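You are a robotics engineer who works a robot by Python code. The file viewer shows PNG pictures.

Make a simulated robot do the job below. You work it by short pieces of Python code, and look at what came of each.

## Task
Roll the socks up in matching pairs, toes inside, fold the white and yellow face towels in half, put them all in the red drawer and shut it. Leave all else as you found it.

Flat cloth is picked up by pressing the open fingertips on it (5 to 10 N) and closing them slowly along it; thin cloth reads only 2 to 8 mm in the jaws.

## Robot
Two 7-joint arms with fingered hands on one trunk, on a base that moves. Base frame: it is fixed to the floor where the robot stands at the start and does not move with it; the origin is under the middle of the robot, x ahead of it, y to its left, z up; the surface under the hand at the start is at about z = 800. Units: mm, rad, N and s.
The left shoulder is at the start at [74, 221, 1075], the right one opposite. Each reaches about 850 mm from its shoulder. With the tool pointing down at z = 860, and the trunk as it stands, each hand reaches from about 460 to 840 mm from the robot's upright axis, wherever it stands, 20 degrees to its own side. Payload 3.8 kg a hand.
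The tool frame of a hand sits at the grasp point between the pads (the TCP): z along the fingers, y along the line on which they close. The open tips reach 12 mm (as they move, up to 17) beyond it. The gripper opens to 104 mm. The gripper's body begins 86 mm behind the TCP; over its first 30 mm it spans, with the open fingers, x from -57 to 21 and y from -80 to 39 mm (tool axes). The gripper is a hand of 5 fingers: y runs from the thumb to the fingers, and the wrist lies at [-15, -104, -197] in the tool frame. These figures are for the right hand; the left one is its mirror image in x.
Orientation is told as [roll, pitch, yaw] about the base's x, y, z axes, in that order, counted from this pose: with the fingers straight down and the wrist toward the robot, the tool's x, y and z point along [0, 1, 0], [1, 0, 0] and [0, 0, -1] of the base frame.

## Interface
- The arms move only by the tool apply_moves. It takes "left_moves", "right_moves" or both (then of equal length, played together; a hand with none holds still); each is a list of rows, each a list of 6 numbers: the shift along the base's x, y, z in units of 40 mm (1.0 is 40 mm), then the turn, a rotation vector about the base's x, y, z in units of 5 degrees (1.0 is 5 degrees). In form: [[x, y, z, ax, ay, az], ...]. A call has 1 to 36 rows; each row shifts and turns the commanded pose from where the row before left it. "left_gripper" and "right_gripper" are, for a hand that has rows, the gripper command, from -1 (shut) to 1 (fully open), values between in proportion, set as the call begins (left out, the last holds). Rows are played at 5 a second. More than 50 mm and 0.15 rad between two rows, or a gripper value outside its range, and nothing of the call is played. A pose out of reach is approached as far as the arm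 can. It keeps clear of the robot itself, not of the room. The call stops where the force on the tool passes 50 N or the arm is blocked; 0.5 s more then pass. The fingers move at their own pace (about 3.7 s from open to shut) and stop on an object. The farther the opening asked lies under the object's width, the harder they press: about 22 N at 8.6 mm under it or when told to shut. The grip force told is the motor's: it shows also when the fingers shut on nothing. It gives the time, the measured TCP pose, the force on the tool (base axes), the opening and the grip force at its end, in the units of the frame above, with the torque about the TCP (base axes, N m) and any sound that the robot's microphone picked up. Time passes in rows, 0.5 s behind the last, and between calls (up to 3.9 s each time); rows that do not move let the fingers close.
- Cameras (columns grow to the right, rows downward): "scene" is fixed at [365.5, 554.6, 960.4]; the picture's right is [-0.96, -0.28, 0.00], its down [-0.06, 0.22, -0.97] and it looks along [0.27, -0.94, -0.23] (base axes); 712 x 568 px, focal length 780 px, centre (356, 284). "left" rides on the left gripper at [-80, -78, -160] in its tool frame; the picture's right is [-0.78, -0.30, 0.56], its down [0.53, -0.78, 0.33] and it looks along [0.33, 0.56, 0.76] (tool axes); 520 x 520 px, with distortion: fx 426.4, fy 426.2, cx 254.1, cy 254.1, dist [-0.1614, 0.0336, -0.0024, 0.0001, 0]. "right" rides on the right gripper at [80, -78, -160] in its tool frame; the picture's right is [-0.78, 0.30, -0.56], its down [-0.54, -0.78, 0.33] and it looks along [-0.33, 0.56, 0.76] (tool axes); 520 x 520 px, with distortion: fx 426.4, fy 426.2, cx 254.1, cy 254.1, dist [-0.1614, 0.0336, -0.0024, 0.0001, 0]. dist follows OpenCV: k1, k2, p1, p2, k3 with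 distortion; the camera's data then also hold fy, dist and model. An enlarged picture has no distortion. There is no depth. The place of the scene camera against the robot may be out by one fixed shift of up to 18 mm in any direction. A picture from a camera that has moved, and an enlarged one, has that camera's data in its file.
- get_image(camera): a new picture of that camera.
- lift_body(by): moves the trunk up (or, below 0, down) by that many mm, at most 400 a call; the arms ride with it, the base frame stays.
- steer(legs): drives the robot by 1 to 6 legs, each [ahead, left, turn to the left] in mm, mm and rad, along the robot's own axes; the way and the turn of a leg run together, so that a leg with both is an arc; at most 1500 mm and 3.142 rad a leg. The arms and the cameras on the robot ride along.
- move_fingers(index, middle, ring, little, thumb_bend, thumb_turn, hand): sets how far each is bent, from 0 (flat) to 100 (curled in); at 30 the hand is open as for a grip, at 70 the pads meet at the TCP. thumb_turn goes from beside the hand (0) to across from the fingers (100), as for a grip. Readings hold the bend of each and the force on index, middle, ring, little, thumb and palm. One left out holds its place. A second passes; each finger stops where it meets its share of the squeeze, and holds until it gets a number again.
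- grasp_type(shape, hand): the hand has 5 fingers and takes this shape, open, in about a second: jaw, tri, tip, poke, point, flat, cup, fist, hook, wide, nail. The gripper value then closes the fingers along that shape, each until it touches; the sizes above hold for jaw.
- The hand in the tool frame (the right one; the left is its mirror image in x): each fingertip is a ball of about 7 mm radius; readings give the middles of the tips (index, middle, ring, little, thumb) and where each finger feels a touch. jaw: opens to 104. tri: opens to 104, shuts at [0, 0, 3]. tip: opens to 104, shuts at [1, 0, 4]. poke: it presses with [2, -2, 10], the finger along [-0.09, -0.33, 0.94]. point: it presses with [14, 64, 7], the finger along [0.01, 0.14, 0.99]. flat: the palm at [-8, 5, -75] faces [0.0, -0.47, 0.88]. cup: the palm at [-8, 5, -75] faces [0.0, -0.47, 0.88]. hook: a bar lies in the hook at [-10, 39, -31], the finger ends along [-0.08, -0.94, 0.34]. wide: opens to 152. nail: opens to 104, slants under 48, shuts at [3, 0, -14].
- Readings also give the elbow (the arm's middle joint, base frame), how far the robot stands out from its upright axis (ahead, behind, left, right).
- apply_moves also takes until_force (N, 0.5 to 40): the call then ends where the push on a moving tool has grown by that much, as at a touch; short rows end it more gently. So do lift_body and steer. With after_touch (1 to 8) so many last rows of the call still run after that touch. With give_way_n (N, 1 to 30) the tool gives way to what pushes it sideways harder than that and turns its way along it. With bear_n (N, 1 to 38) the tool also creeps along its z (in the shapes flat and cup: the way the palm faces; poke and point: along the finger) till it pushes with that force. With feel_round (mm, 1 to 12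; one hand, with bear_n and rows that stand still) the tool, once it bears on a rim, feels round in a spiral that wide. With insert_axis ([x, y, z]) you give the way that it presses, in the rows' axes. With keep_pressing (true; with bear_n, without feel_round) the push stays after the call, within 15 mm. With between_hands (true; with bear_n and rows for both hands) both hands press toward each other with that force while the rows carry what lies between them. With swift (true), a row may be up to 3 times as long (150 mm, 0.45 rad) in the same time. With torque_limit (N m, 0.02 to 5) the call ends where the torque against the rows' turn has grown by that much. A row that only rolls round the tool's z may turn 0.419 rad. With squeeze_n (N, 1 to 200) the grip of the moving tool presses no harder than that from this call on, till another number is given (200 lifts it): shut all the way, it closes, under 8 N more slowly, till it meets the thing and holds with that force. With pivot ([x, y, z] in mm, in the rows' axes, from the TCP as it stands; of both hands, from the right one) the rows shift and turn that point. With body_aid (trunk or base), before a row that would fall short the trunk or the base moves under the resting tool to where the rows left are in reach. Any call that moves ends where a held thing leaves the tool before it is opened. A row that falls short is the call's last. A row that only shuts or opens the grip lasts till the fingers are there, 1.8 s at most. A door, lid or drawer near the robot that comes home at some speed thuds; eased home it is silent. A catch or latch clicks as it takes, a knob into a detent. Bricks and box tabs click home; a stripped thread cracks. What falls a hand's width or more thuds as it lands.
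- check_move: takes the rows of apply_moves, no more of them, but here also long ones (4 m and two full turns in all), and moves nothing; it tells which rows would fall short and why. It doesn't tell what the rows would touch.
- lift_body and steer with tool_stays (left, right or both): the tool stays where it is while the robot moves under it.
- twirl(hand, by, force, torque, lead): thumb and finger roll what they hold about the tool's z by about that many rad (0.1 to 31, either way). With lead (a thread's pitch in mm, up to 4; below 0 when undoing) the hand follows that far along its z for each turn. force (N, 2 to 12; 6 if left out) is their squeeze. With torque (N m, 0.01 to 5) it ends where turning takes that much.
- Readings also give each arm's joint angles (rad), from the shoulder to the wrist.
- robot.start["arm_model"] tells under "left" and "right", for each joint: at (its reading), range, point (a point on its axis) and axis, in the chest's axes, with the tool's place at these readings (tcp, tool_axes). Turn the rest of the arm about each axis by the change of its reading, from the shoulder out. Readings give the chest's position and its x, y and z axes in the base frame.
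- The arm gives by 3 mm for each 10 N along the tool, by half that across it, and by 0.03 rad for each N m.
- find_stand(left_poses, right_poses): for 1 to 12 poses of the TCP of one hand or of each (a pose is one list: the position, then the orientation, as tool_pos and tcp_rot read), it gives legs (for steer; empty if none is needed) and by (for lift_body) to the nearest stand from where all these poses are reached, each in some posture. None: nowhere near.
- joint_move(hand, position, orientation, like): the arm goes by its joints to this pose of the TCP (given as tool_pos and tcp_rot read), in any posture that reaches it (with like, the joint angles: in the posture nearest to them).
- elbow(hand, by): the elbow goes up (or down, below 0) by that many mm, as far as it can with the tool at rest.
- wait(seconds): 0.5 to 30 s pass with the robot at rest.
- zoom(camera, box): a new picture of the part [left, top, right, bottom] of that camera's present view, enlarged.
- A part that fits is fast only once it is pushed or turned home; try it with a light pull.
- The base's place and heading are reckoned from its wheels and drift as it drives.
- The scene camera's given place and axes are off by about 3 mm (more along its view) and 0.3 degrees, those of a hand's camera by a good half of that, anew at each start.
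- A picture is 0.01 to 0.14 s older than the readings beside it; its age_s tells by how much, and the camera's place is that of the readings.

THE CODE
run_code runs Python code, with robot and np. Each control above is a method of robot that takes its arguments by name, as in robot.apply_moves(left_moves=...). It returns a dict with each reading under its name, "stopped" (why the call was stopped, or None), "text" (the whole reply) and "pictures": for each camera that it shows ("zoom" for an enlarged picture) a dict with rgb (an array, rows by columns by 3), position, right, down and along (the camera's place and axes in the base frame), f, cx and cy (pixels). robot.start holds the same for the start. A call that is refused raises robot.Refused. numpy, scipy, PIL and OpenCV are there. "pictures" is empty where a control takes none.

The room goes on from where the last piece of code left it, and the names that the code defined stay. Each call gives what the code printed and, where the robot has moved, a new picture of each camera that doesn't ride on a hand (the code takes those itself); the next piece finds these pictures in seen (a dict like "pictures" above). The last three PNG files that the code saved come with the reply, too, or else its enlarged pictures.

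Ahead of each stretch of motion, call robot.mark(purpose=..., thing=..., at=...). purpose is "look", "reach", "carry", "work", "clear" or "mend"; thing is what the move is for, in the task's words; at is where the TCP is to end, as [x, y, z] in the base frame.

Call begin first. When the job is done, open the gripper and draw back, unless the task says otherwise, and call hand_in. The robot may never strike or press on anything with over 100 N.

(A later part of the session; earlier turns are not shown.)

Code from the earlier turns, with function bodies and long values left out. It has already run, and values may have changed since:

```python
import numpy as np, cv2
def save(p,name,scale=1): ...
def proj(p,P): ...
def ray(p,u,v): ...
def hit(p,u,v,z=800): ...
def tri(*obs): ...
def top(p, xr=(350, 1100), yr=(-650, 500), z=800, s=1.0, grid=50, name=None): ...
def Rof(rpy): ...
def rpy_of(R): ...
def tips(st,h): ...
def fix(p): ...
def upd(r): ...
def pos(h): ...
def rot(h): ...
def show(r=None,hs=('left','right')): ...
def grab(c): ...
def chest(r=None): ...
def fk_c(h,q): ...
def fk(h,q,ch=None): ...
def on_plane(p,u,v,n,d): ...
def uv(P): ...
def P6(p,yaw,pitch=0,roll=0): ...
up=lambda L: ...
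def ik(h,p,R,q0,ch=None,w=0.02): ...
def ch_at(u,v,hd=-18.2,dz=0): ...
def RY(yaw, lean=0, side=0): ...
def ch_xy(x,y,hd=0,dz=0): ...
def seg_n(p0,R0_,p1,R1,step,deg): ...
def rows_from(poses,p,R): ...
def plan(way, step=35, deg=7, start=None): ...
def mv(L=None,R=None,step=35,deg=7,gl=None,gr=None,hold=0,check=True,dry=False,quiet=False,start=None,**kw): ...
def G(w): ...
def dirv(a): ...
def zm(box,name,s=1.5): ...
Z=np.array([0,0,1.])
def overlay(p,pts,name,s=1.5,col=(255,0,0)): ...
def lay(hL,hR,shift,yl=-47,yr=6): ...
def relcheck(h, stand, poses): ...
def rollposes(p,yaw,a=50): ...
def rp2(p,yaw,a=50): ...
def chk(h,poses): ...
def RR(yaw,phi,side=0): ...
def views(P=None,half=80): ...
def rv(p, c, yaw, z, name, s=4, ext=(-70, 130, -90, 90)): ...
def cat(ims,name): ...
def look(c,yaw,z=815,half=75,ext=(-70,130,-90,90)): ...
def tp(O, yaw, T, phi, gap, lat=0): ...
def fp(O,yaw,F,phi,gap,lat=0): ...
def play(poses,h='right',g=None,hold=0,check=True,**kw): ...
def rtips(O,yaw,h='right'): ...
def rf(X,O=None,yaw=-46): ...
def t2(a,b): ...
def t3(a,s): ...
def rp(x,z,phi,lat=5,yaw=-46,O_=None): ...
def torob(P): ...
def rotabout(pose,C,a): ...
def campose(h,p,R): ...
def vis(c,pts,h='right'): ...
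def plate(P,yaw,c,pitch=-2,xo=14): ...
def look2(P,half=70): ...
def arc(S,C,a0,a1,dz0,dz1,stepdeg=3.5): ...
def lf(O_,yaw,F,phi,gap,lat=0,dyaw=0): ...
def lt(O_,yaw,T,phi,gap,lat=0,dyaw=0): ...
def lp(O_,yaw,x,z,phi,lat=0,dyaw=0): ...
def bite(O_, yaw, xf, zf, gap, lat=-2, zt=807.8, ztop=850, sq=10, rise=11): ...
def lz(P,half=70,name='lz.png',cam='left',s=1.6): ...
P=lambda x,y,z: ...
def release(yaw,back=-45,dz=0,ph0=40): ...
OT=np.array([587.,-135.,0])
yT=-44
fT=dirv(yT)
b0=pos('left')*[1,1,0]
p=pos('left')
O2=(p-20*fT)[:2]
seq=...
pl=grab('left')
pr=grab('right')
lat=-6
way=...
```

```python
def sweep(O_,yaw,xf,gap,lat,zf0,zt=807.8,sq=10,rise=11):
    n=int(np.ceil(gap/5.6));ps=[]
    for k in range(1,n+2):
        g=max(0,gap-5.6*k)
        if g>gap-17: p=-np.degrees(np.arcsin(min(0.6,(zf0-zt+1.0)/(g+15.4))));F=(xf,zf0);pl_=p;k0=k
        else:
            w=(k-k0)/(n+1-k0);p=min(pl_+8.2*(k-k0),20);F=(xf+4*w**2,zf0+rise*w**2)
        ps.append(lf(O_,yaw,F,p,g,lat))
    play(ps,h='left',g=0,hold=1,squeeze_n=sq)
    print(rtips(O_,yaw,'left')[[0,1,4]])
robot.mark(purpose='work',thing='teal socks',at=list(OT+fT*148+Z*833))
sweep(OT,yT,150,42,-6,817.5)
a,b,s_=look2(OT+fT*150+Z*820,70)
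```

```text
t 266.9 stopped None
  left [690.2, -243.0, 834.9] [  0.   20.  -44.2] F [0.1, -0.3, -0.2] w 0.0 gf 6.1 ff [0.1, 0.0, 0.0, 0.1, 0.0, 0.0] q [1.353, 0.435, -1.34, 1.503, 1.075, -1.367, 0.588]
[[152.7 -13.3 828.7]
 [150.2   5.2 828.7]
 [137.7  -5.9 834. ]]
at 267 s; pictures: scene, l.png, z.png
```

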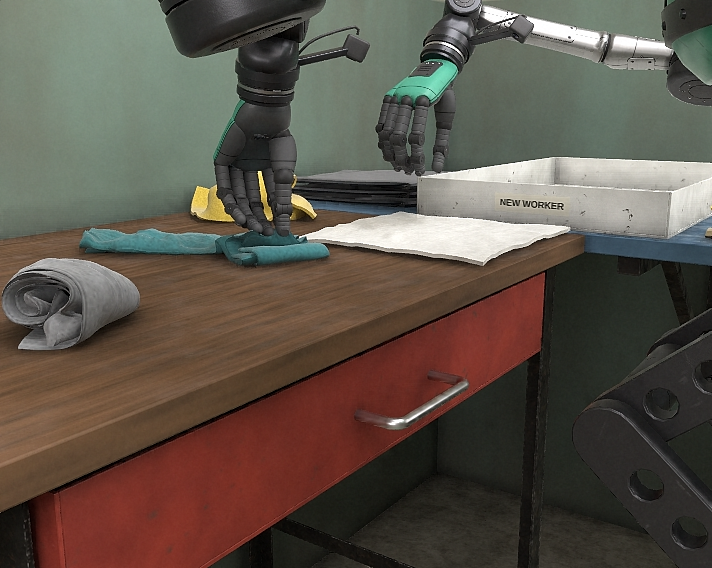

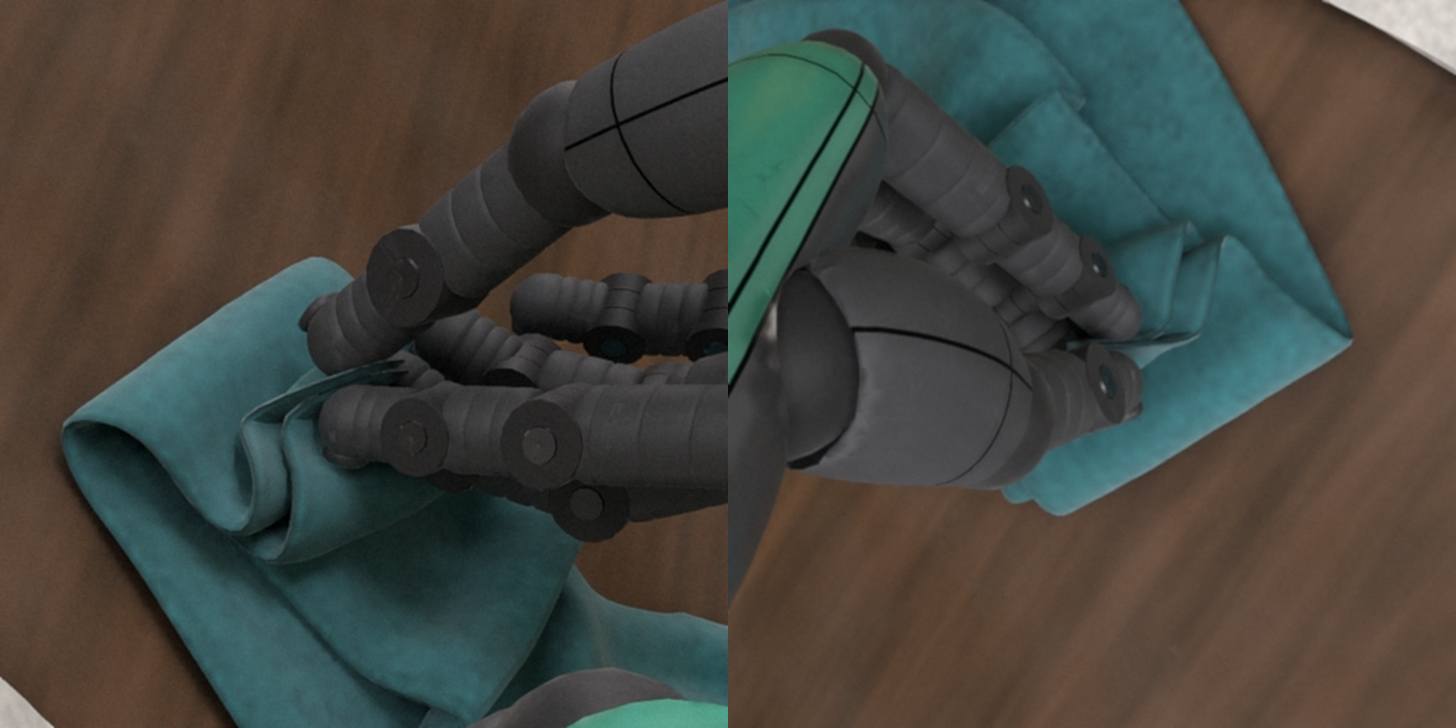

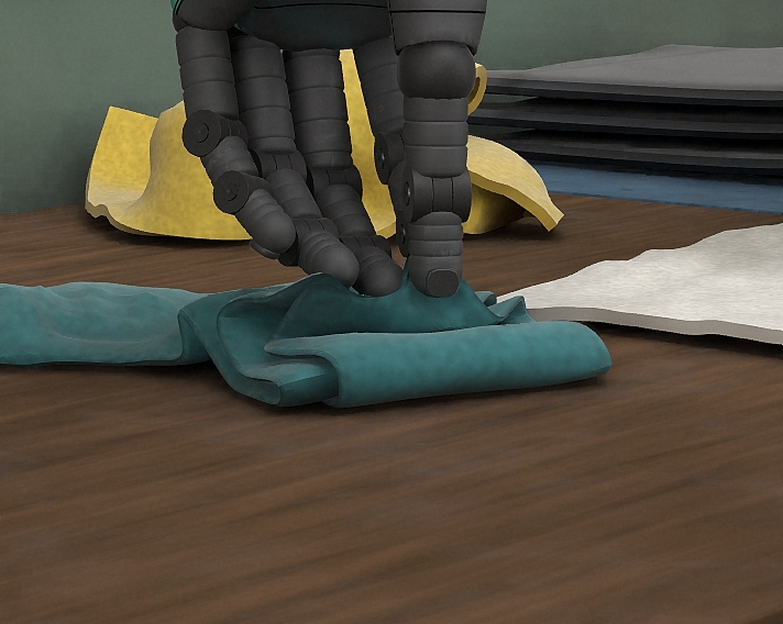

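```python
robot.mark(purpose='mend',thing='teal socks',at=list(OT+fT*125+Z*817))
seq=[((152,826),18,5.6),((151,823),16,11.2),((150,821),14,16.8),((149,819),14,22.4),((149,818),14,28),((149,818),12,33.6),((148,818),6,37),((148,818),-1,37),((148,817.5),-7,37),((148,817.5),-12.5,37)]
play([lf(OT,yT,F,ph,g,-6) for F,ph,g in seq],h='left',g=37,hold=1)
print(rtips(OT,yT,'left')[[0,1,4]])
a,b,s_=look2(OT+fT*135+Z*815,70)
```

```text
t 269.8 stopped None
  left [669.5, -223.7, 817.2] [ -0.3 -12.7 -44.2] F [-0.7, 0.6, 3.5] w 37.8 gf 0.3 ff [0.1, 0.0, 0.0, 0.0, 3.3, 0.0] q [1.084, 0.796, -1.37, 2.028, 0.372, -0.942, 1.002]
[[147.6 -12.2 819. ]
 [146.7   4.4 818.7]
 [ 94.8  -6.3 808.6]]
at 270 s; pictures: scene, l.png, z.png
```

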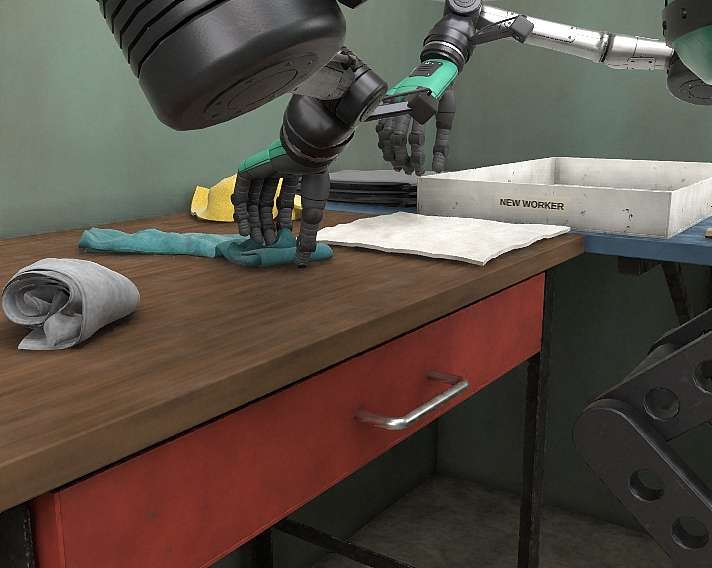

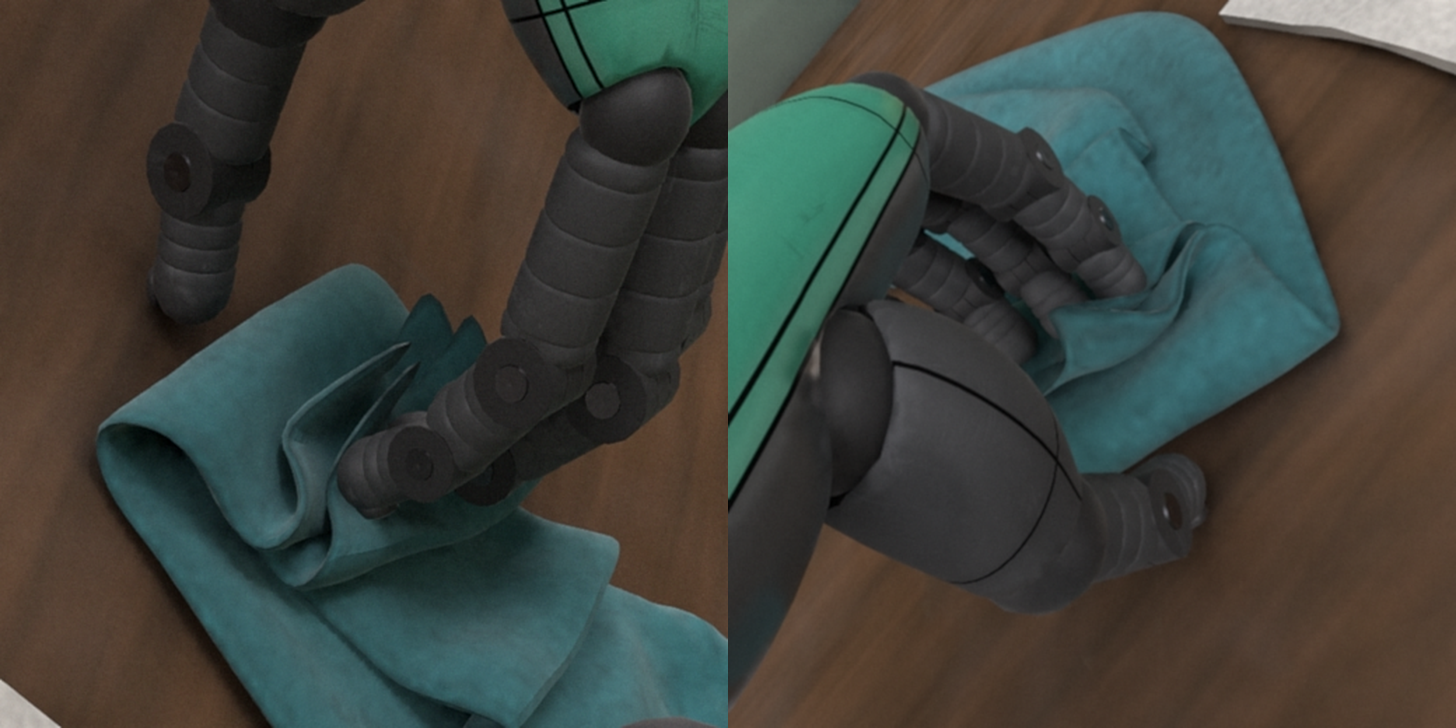

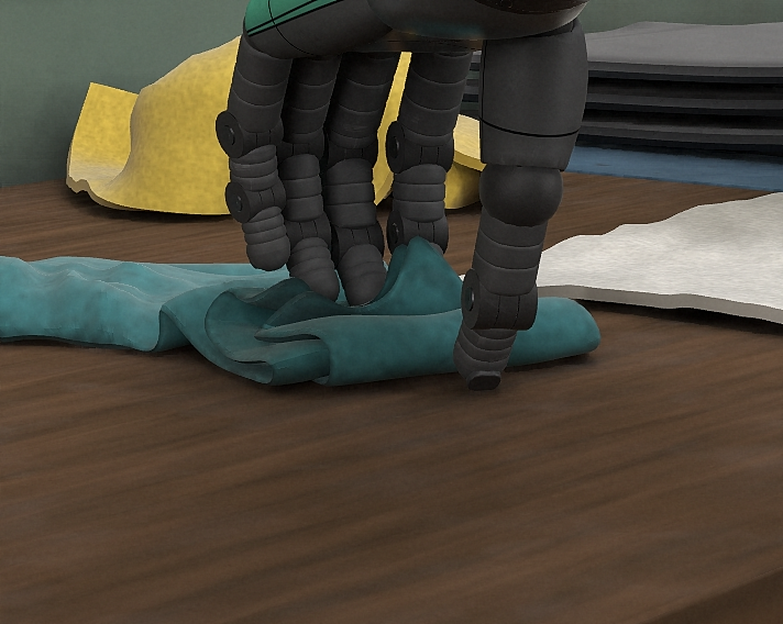

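```python
robot.mark(purpose='work',thing='teal socks',at=list(OT+fT*145+Z*830))
def sweep2(O_,yaw,xf,gap,lat,zf,glow=14,zt=807.8,sq=10,rise=13,zf0=None):
    ps=[];g=gap;k=0;p=0
    while g-5.6>=glow:
        k+=1;g-=5.6
        z=zf if (zf0 is None or k>1) else (zf+zf0)/2
        p=-np.degrees(np.arcsin(min(0.6,(z-zt+1.0)/(g+15.4))));ps.append(lf(O_,yaw,(xf,z),p,g,lat))
    m=int(np.ceil(g/5.6))+2
    for j in range(1,m+1):
        g=max(0,g-5.6);w=j/m;p=min(p+7.5,20)
        ps.append(lf(O_,yaw,(xf+4*w**2,zf+rise*w**2),p,g,lat))
    play(ps,h='left',g=0,hold=1,squeeze_n=sq)
    print(rtips(O_,yaw,'left')[[0,1,4]])
sweep2(OT,yT,147,37.5,-6,813.5,glow=14,zf0=817.5)
a,b,s_=look2(OT+fT*145+Z*820,70)
```

```text
t 272.3 stopped None
  left [688.7, -240.3, 831.3] [  0.1  19.9 -43.6] F [-0.2, 0.1, -0.1] w 0.0 gf 10.1 ff [0.1, 0.1, 0.0, 0.0, 0.0, 0.1] q [1.356, 0.445, -1.36, 1.515, 1.075, -1.354, 0.607]
[[149.6 -12.5 824.7]
 [148.9   6.  824.8]
 [132.5  -5.  831.4]]
at 272 s; pictures: scene, l.png, z.png
```

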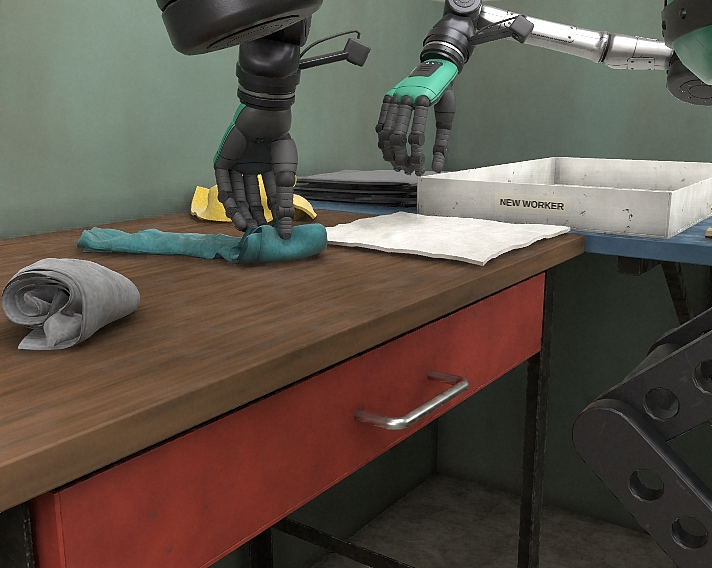

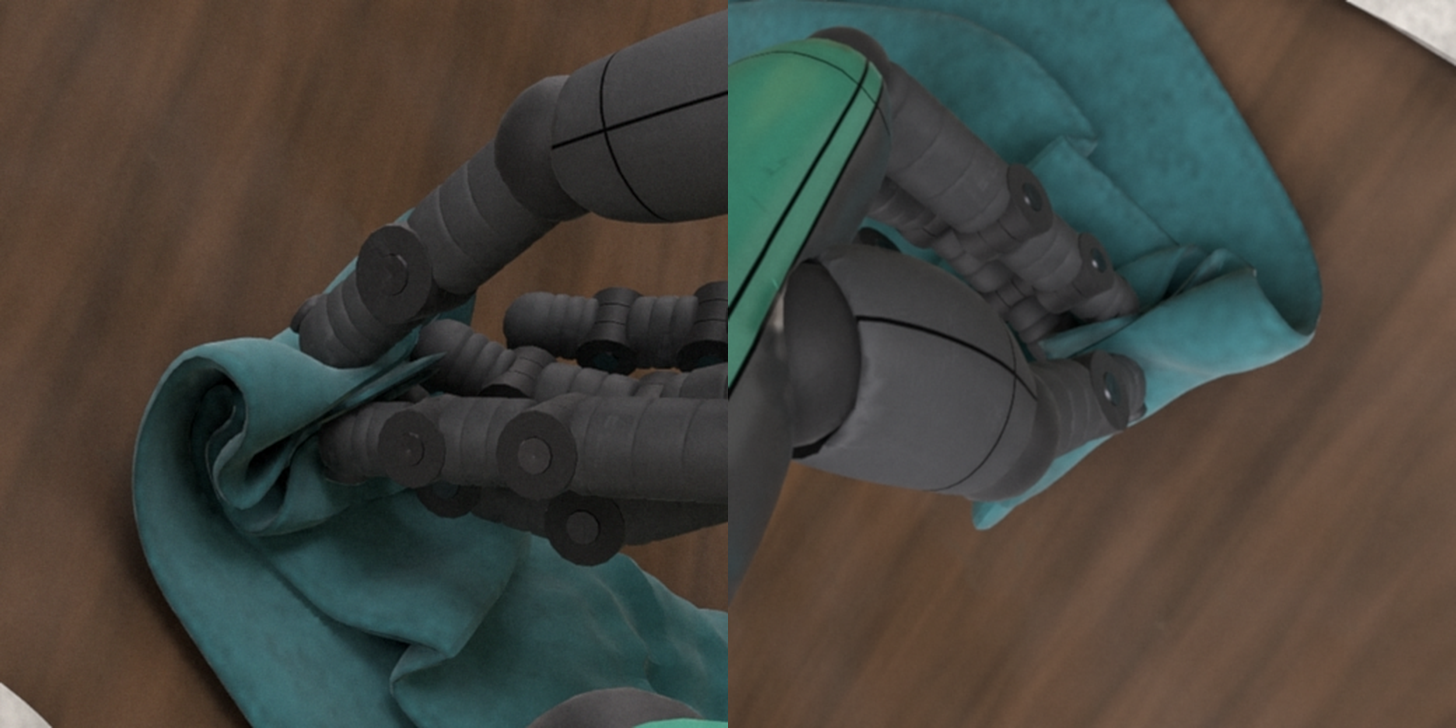

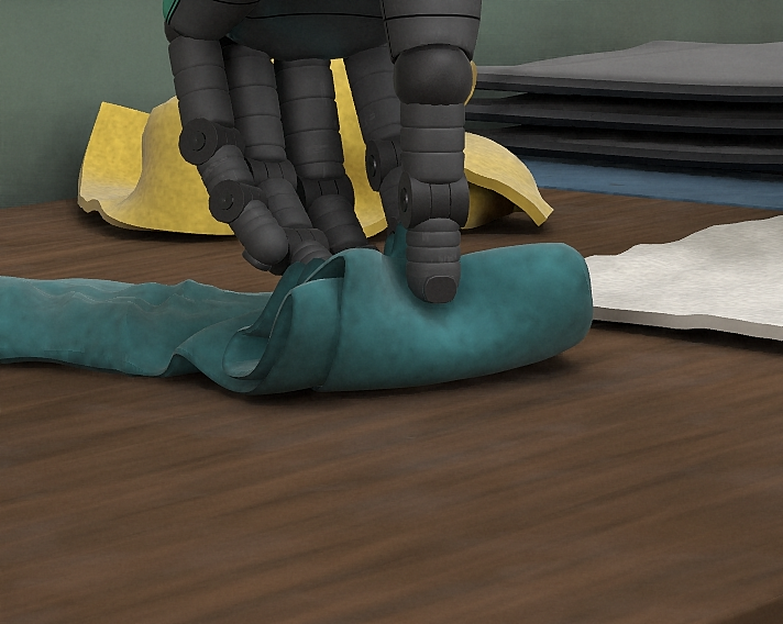

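```python
p=pos('left')
robot.mark(purpose='work',thing='teal socks',at=[615,-180,831])
mv(L=[(P(615,-182,831),RY(-42,19))],step=12,hold=1)
pl=grab('left');pr=grab('right')
cat([top(pr,(560,940),(-360,-60),808,2.2,50),top(pl,(560,940),(-360,-60),808,2.2,50)],'t.png')
a,b,s_=look2(pos('left')+fT*30-Z*15,90)
```

```text
t 274.4 stopped None
  left [614.7, -182.3, 831.3] [  0.1  19.3 -42.2] F [0.0, -0.2, -0.3] w 0.0 gf 10.0 ff [0.0, 0.0, 0.0, 0.1, 0.0, 0.1] q [1.295, 0.691, -1.379, 1.955, 1.014, -1.401, 0.827]
at 275 s; pictures: scene, t.png, l.png, z.png
```

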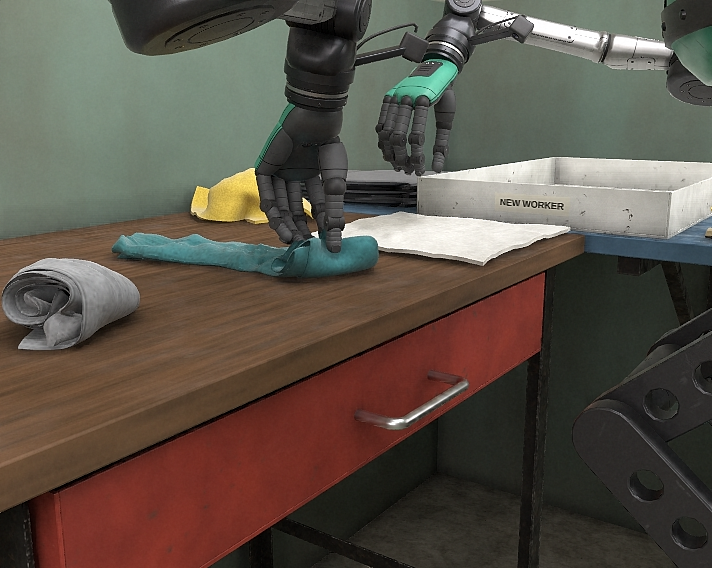

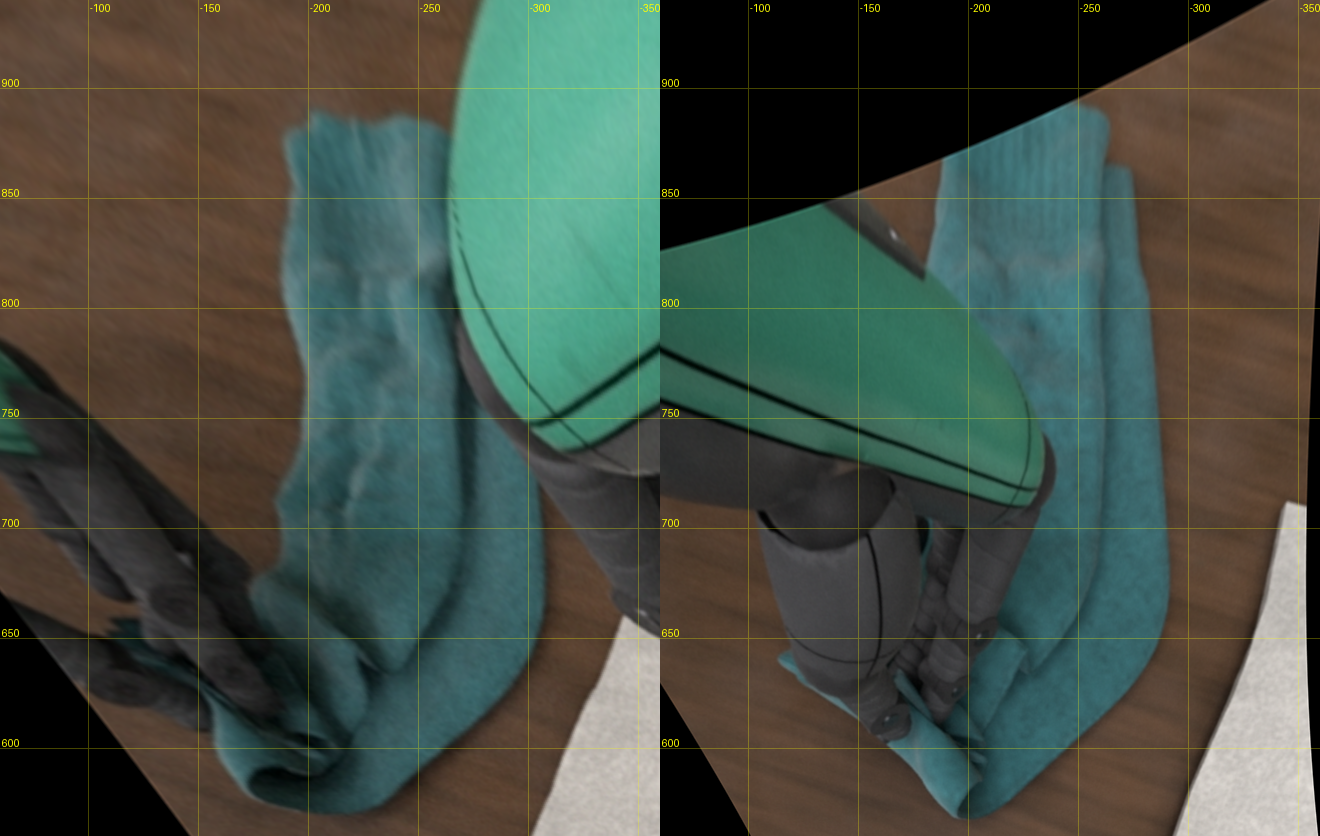

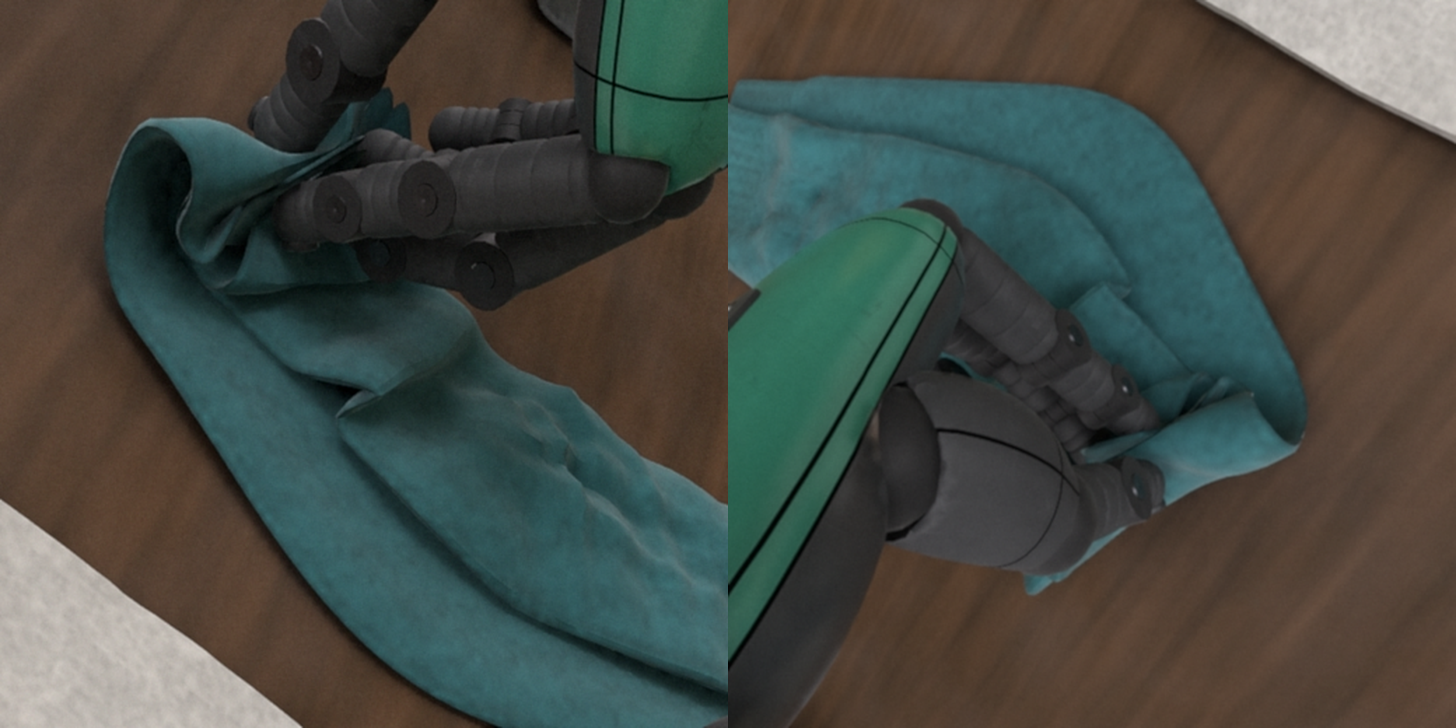

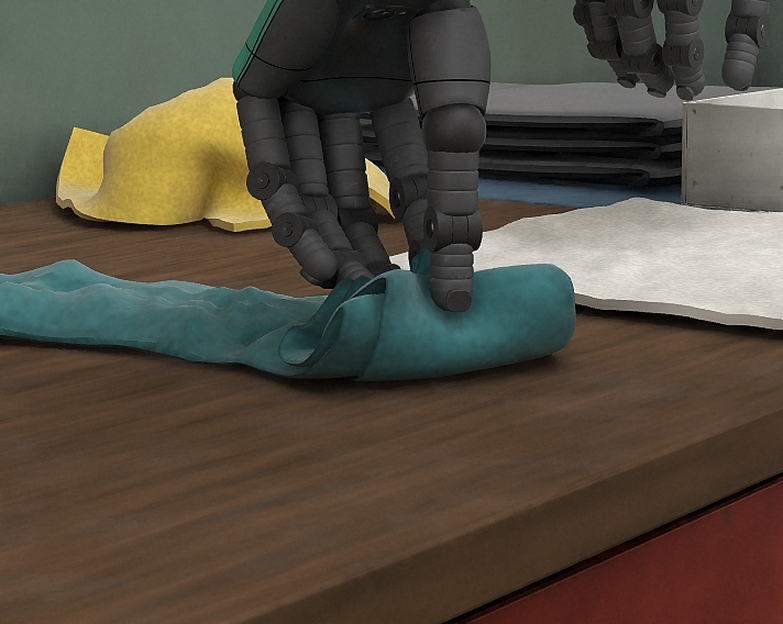

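```python
robot.mark(purpose='work',thing='teal socks',at=[684,-230,828])
way=[(P(622,-189,841),RY(-40,25)),(P(637,-202,847),RY(-35,32)),(P(655,-216,844),RY(-29,38)),(P(670,-225,835),RY(-24,42)),(P(685,-231,829),RY(-21,44))]
mv(L=way,step=9,deg=5,hold=1)
pl=grab('left');pr=grab('right')
cat([top(pr,(560,940),(-360,-60),812,2.2,50),top(pl,(560,940),(-360,-60),812,2.2,50)],'t.png')
a,b,s_=look2(pos('left')-fT*10-Z*15,80)
```

```text
t 278.5 stopped None
  left [685.2, -230.5, 828.9] [  0.1  44.1 -20.8] F [-0.1, 0.0, -0.2] w 0.0 gf 10.1 ff [0.0, 0.0, 0.0, 0.0, 0.0, 0.1] q [1.393, 0.225, -1.316, 1.042, 1.292, -1.653, 0.74]
at 279 s; pictures: scene, t.png, l.png, z.png
```

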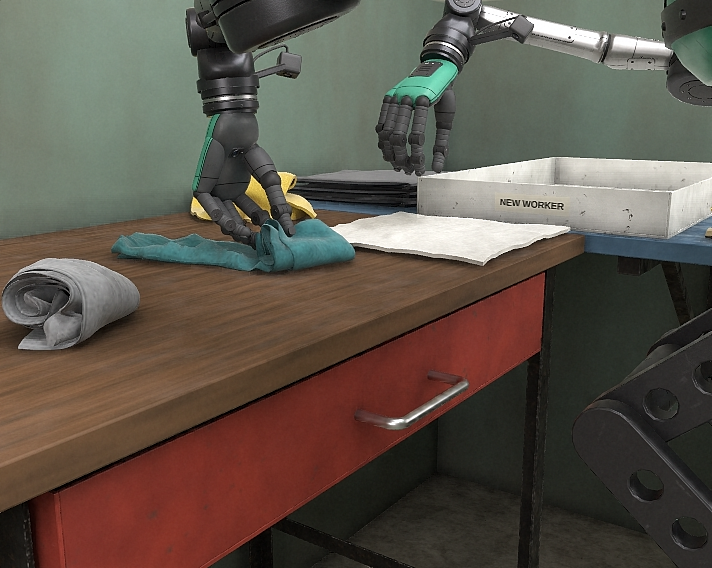

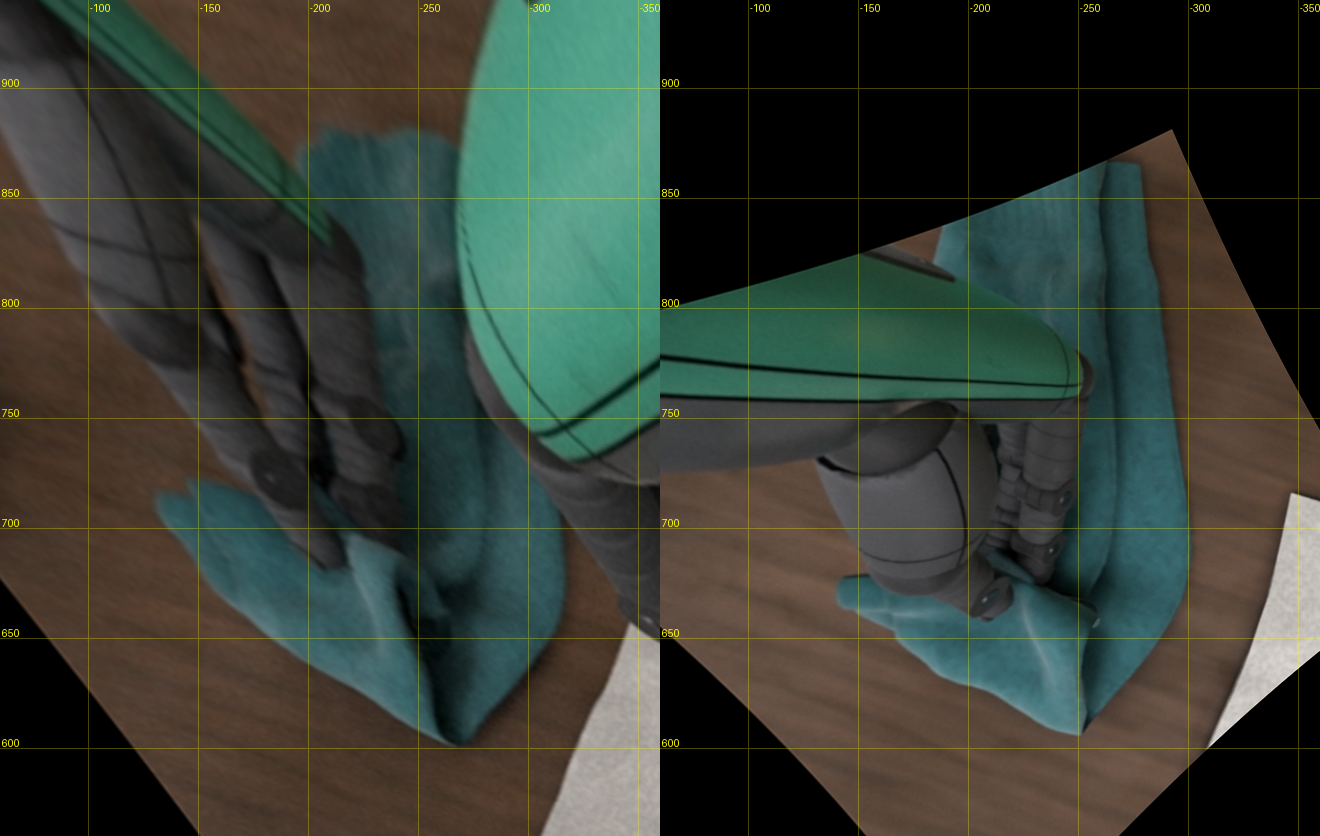

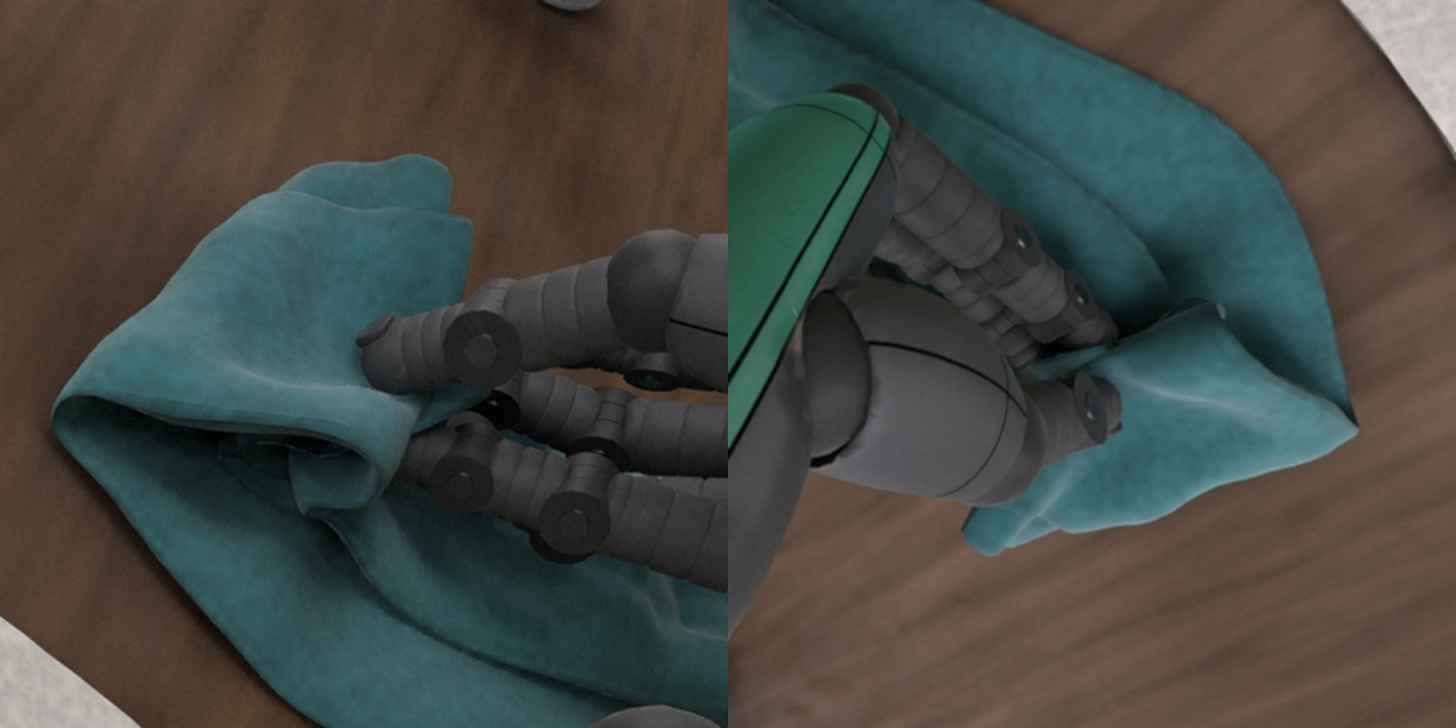

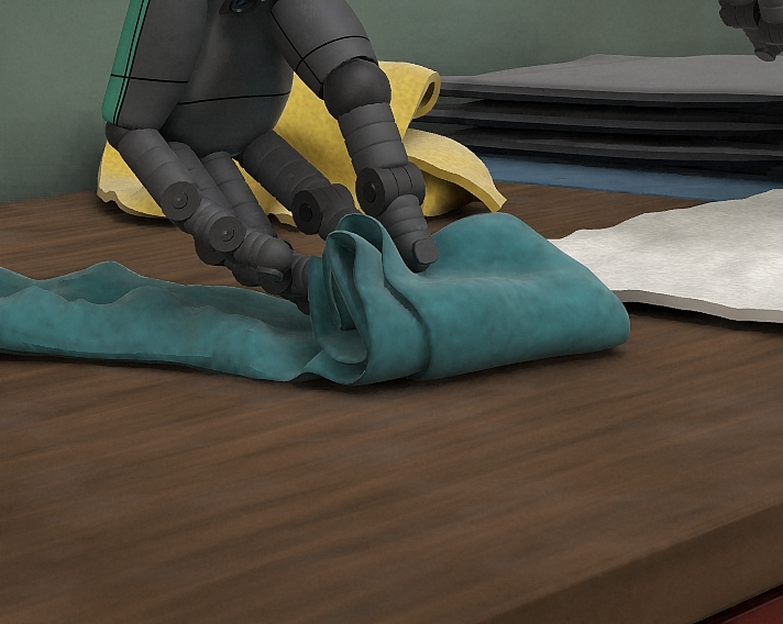

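```python
mv(L=[(P(706,-243,829),RY(-20,44))],step=6,hold=1)
lz(pos('left')-fT*15-Z*8,70,'a.png','scene',1.2)
robot.mark(purpose='clear',thing='teal socks',at=[665,-228,885])
release(-20,back=-52,dz=-0.5)
pl=grab('left');pr=grab('right')
cat([top(pr,(560,940),(-360,-60),815,2.2,50),top(pl,(560,940),(-360,-60),815,2.2,50)],'t.png')
a,b,s_=look2([680,-225,815],80)
```

```text
t 280.3 stopped None
  left [705.7, -243.2, 828.8] [  0.   44.2 -19.9] F [-0.1, 0.1, 0.0] w 0.0 gf 9.7 ff [0.0, 0.0, 0.1, 0.0, 0.0, 0.0] q [1.424, 0.122, -1.311, 0.834, 1.283, -1.635, 0.656]
t 283.0 stopped None
  left [665.8, -226.7, 887.2] [  0.3 -10.3 -20.2] F [0.4, -0.2, -0.3] w 42.4 gf 0.1 ff [0.1, 0.0, 0.0, 0.0, 0.0, 0.1] q [1.396, 0.642, -1.508, 2.089, 0.466, -1.464, 1.447]
at 283 s; pictures: scene, t.png, l.png, z.png
```

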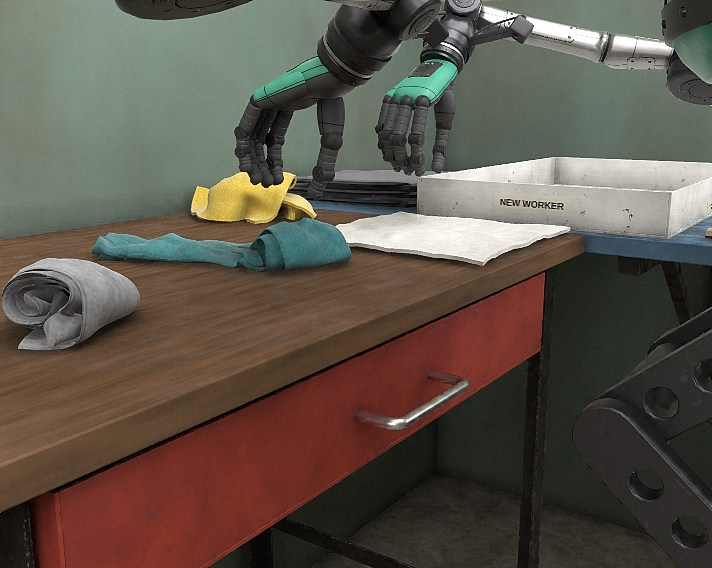

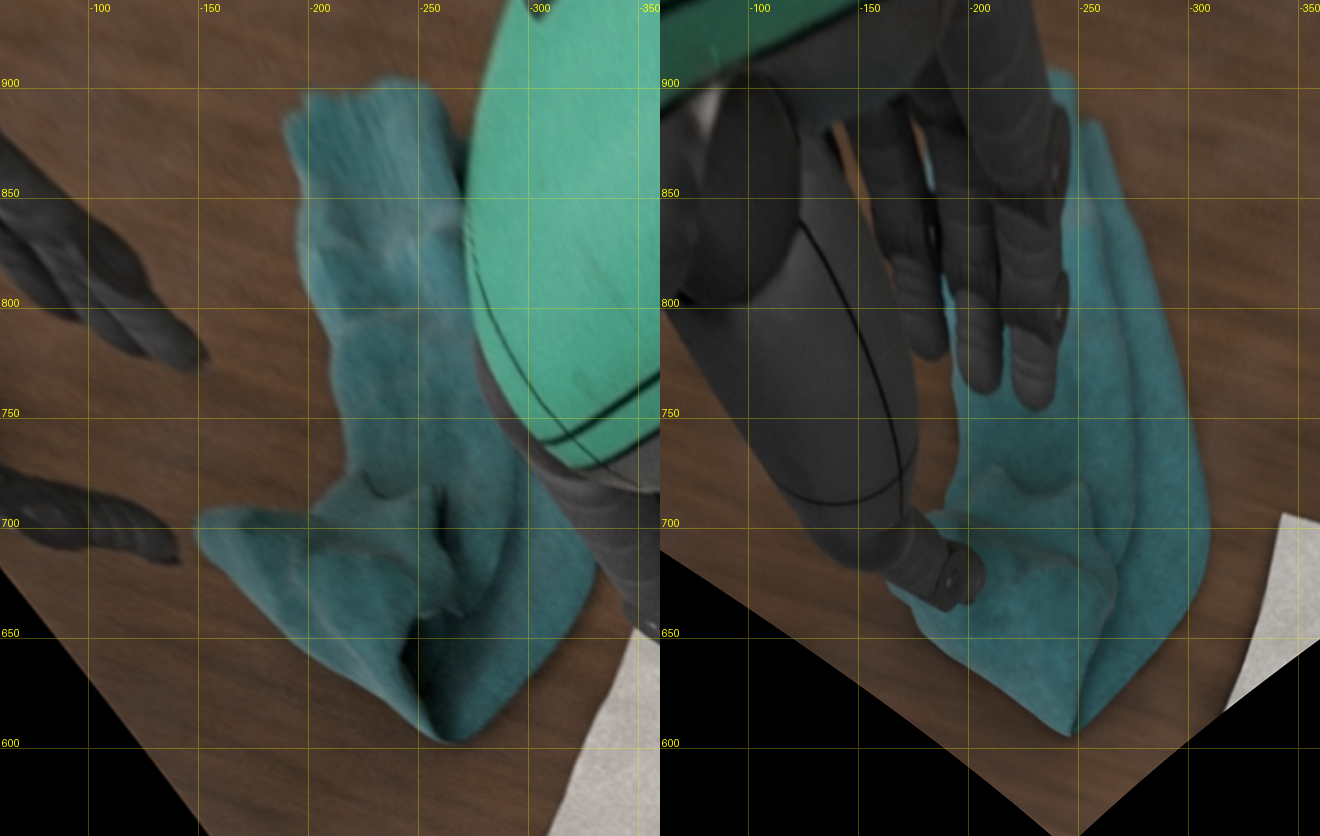

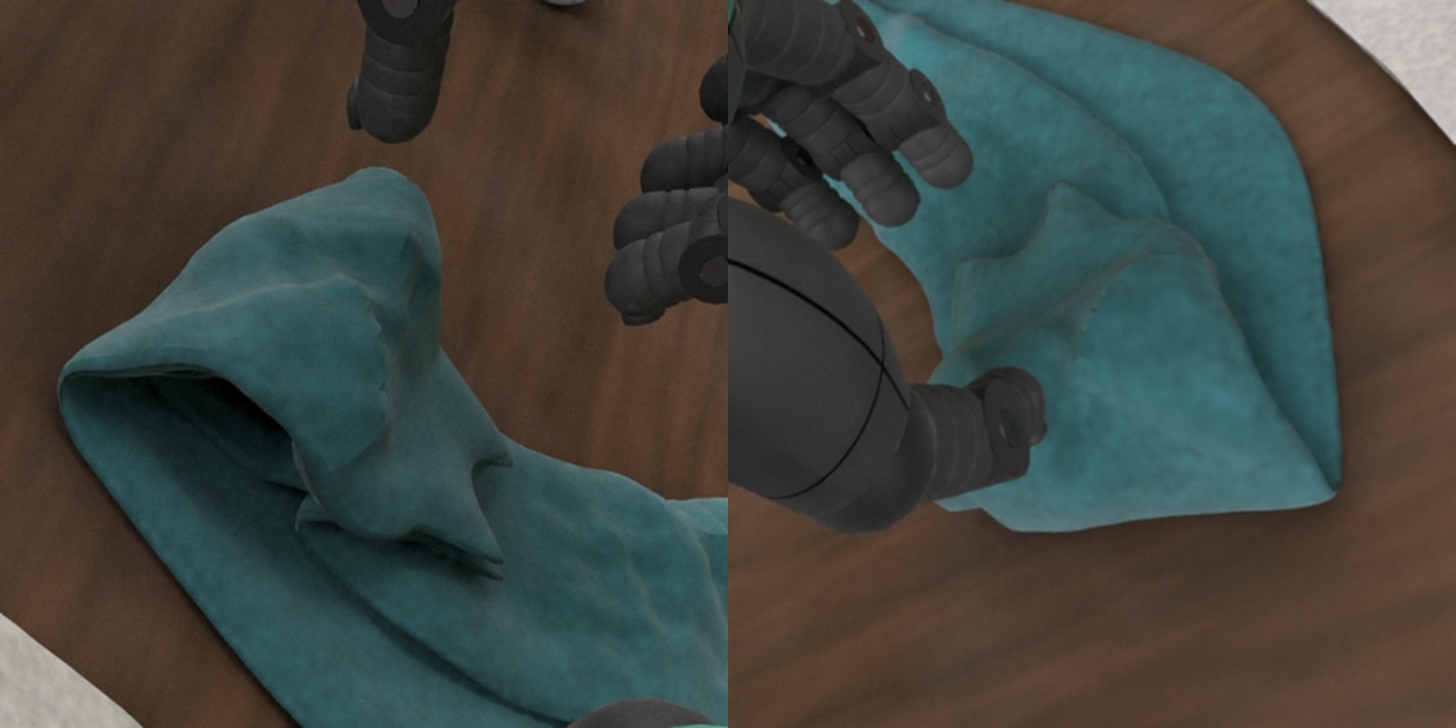

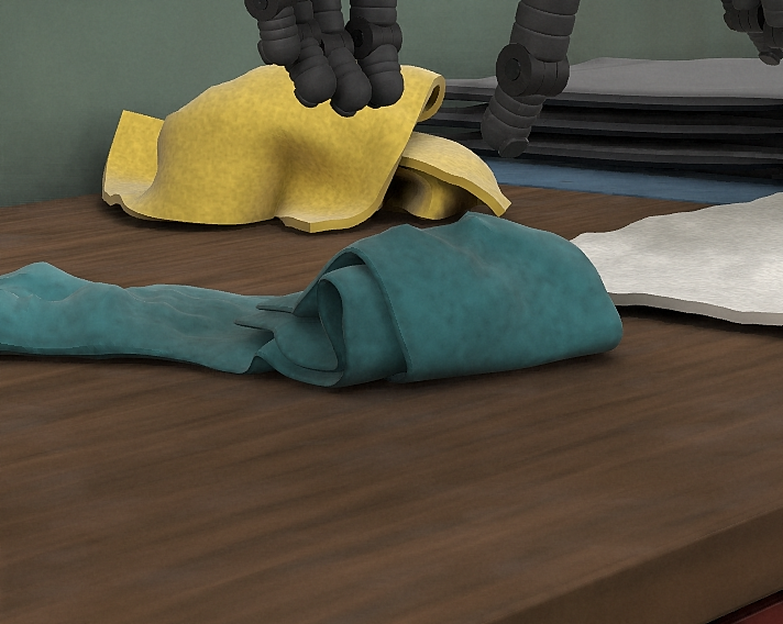

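```python
O5=np.array([630.,-210.,0]);y5=-25
def RF(Pp,O_=None,yaw=None):
    O_=O5 if O_ is None else O_;yaw=y5 if yaw is None else yaw
    d=np.array(Pp)-O_;return np.array([d@dirv(yaw),d@dirv(yaw+90),Pp[2]]).round(0)
for nm,(u1,v1),(u2,v2) in [('rhorn',(502,567),(1058,184)),('lhorn',(510,463),(960,262)),('notch',(473,478),(1028,250)),('lip top',(330,278),(1078,360)),('lip right',(383,432),(1130,265)),('rear right',(60,385),(1336,493))]:
    o=tri((a,u1/1.4,v1/1.4),(b,(u2-728)/1.4,v2/1.4))
    Pp=o[0] if isinstance(o,tuple) else o
    print(nm,np.round(Pp,0),RF(Pp),o[1] if isinstance(o,tuple) else '')
cat([rv(pl,O5,y5,812,None,4,(-40,140,-90,90)),rv(pl,O5,y5,835,None,4,(-40,140,-90,90))],'r.png')
lz([680,-225,820],55,'a.png','right',1.6);lz([680,-190,820],55,'z.png','scene',1.3);
```

```text
rhorn [ 726. -252.  809.] [105.   3. 809.] [0.3969130144896893, 0.39691301448974664]
lhorn [ 743. -208.  800.] [101.  49. 800.] [0.3915916232780671, 0.39159162327795366]
notch [ 718. -231.  810.] [ 88.  18. 810.] [1.259857370931481, 1.2598573709314318]
lip top [ 657. -226.  837.] [ 31.  -3. 837.] [2.017475593470317, 2.017475593470073]
lip right [ 673. -252.  828.] [ 57. -19. 828.] [0.5885282382375217, 0.5885282382374345]
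rear right [ 612. -245.  798.] [ -2. -40. 798.] [1.2464658857065047, 1.2464658857060038]
at 283 s; pictures: r.png, a.png, z.png
```

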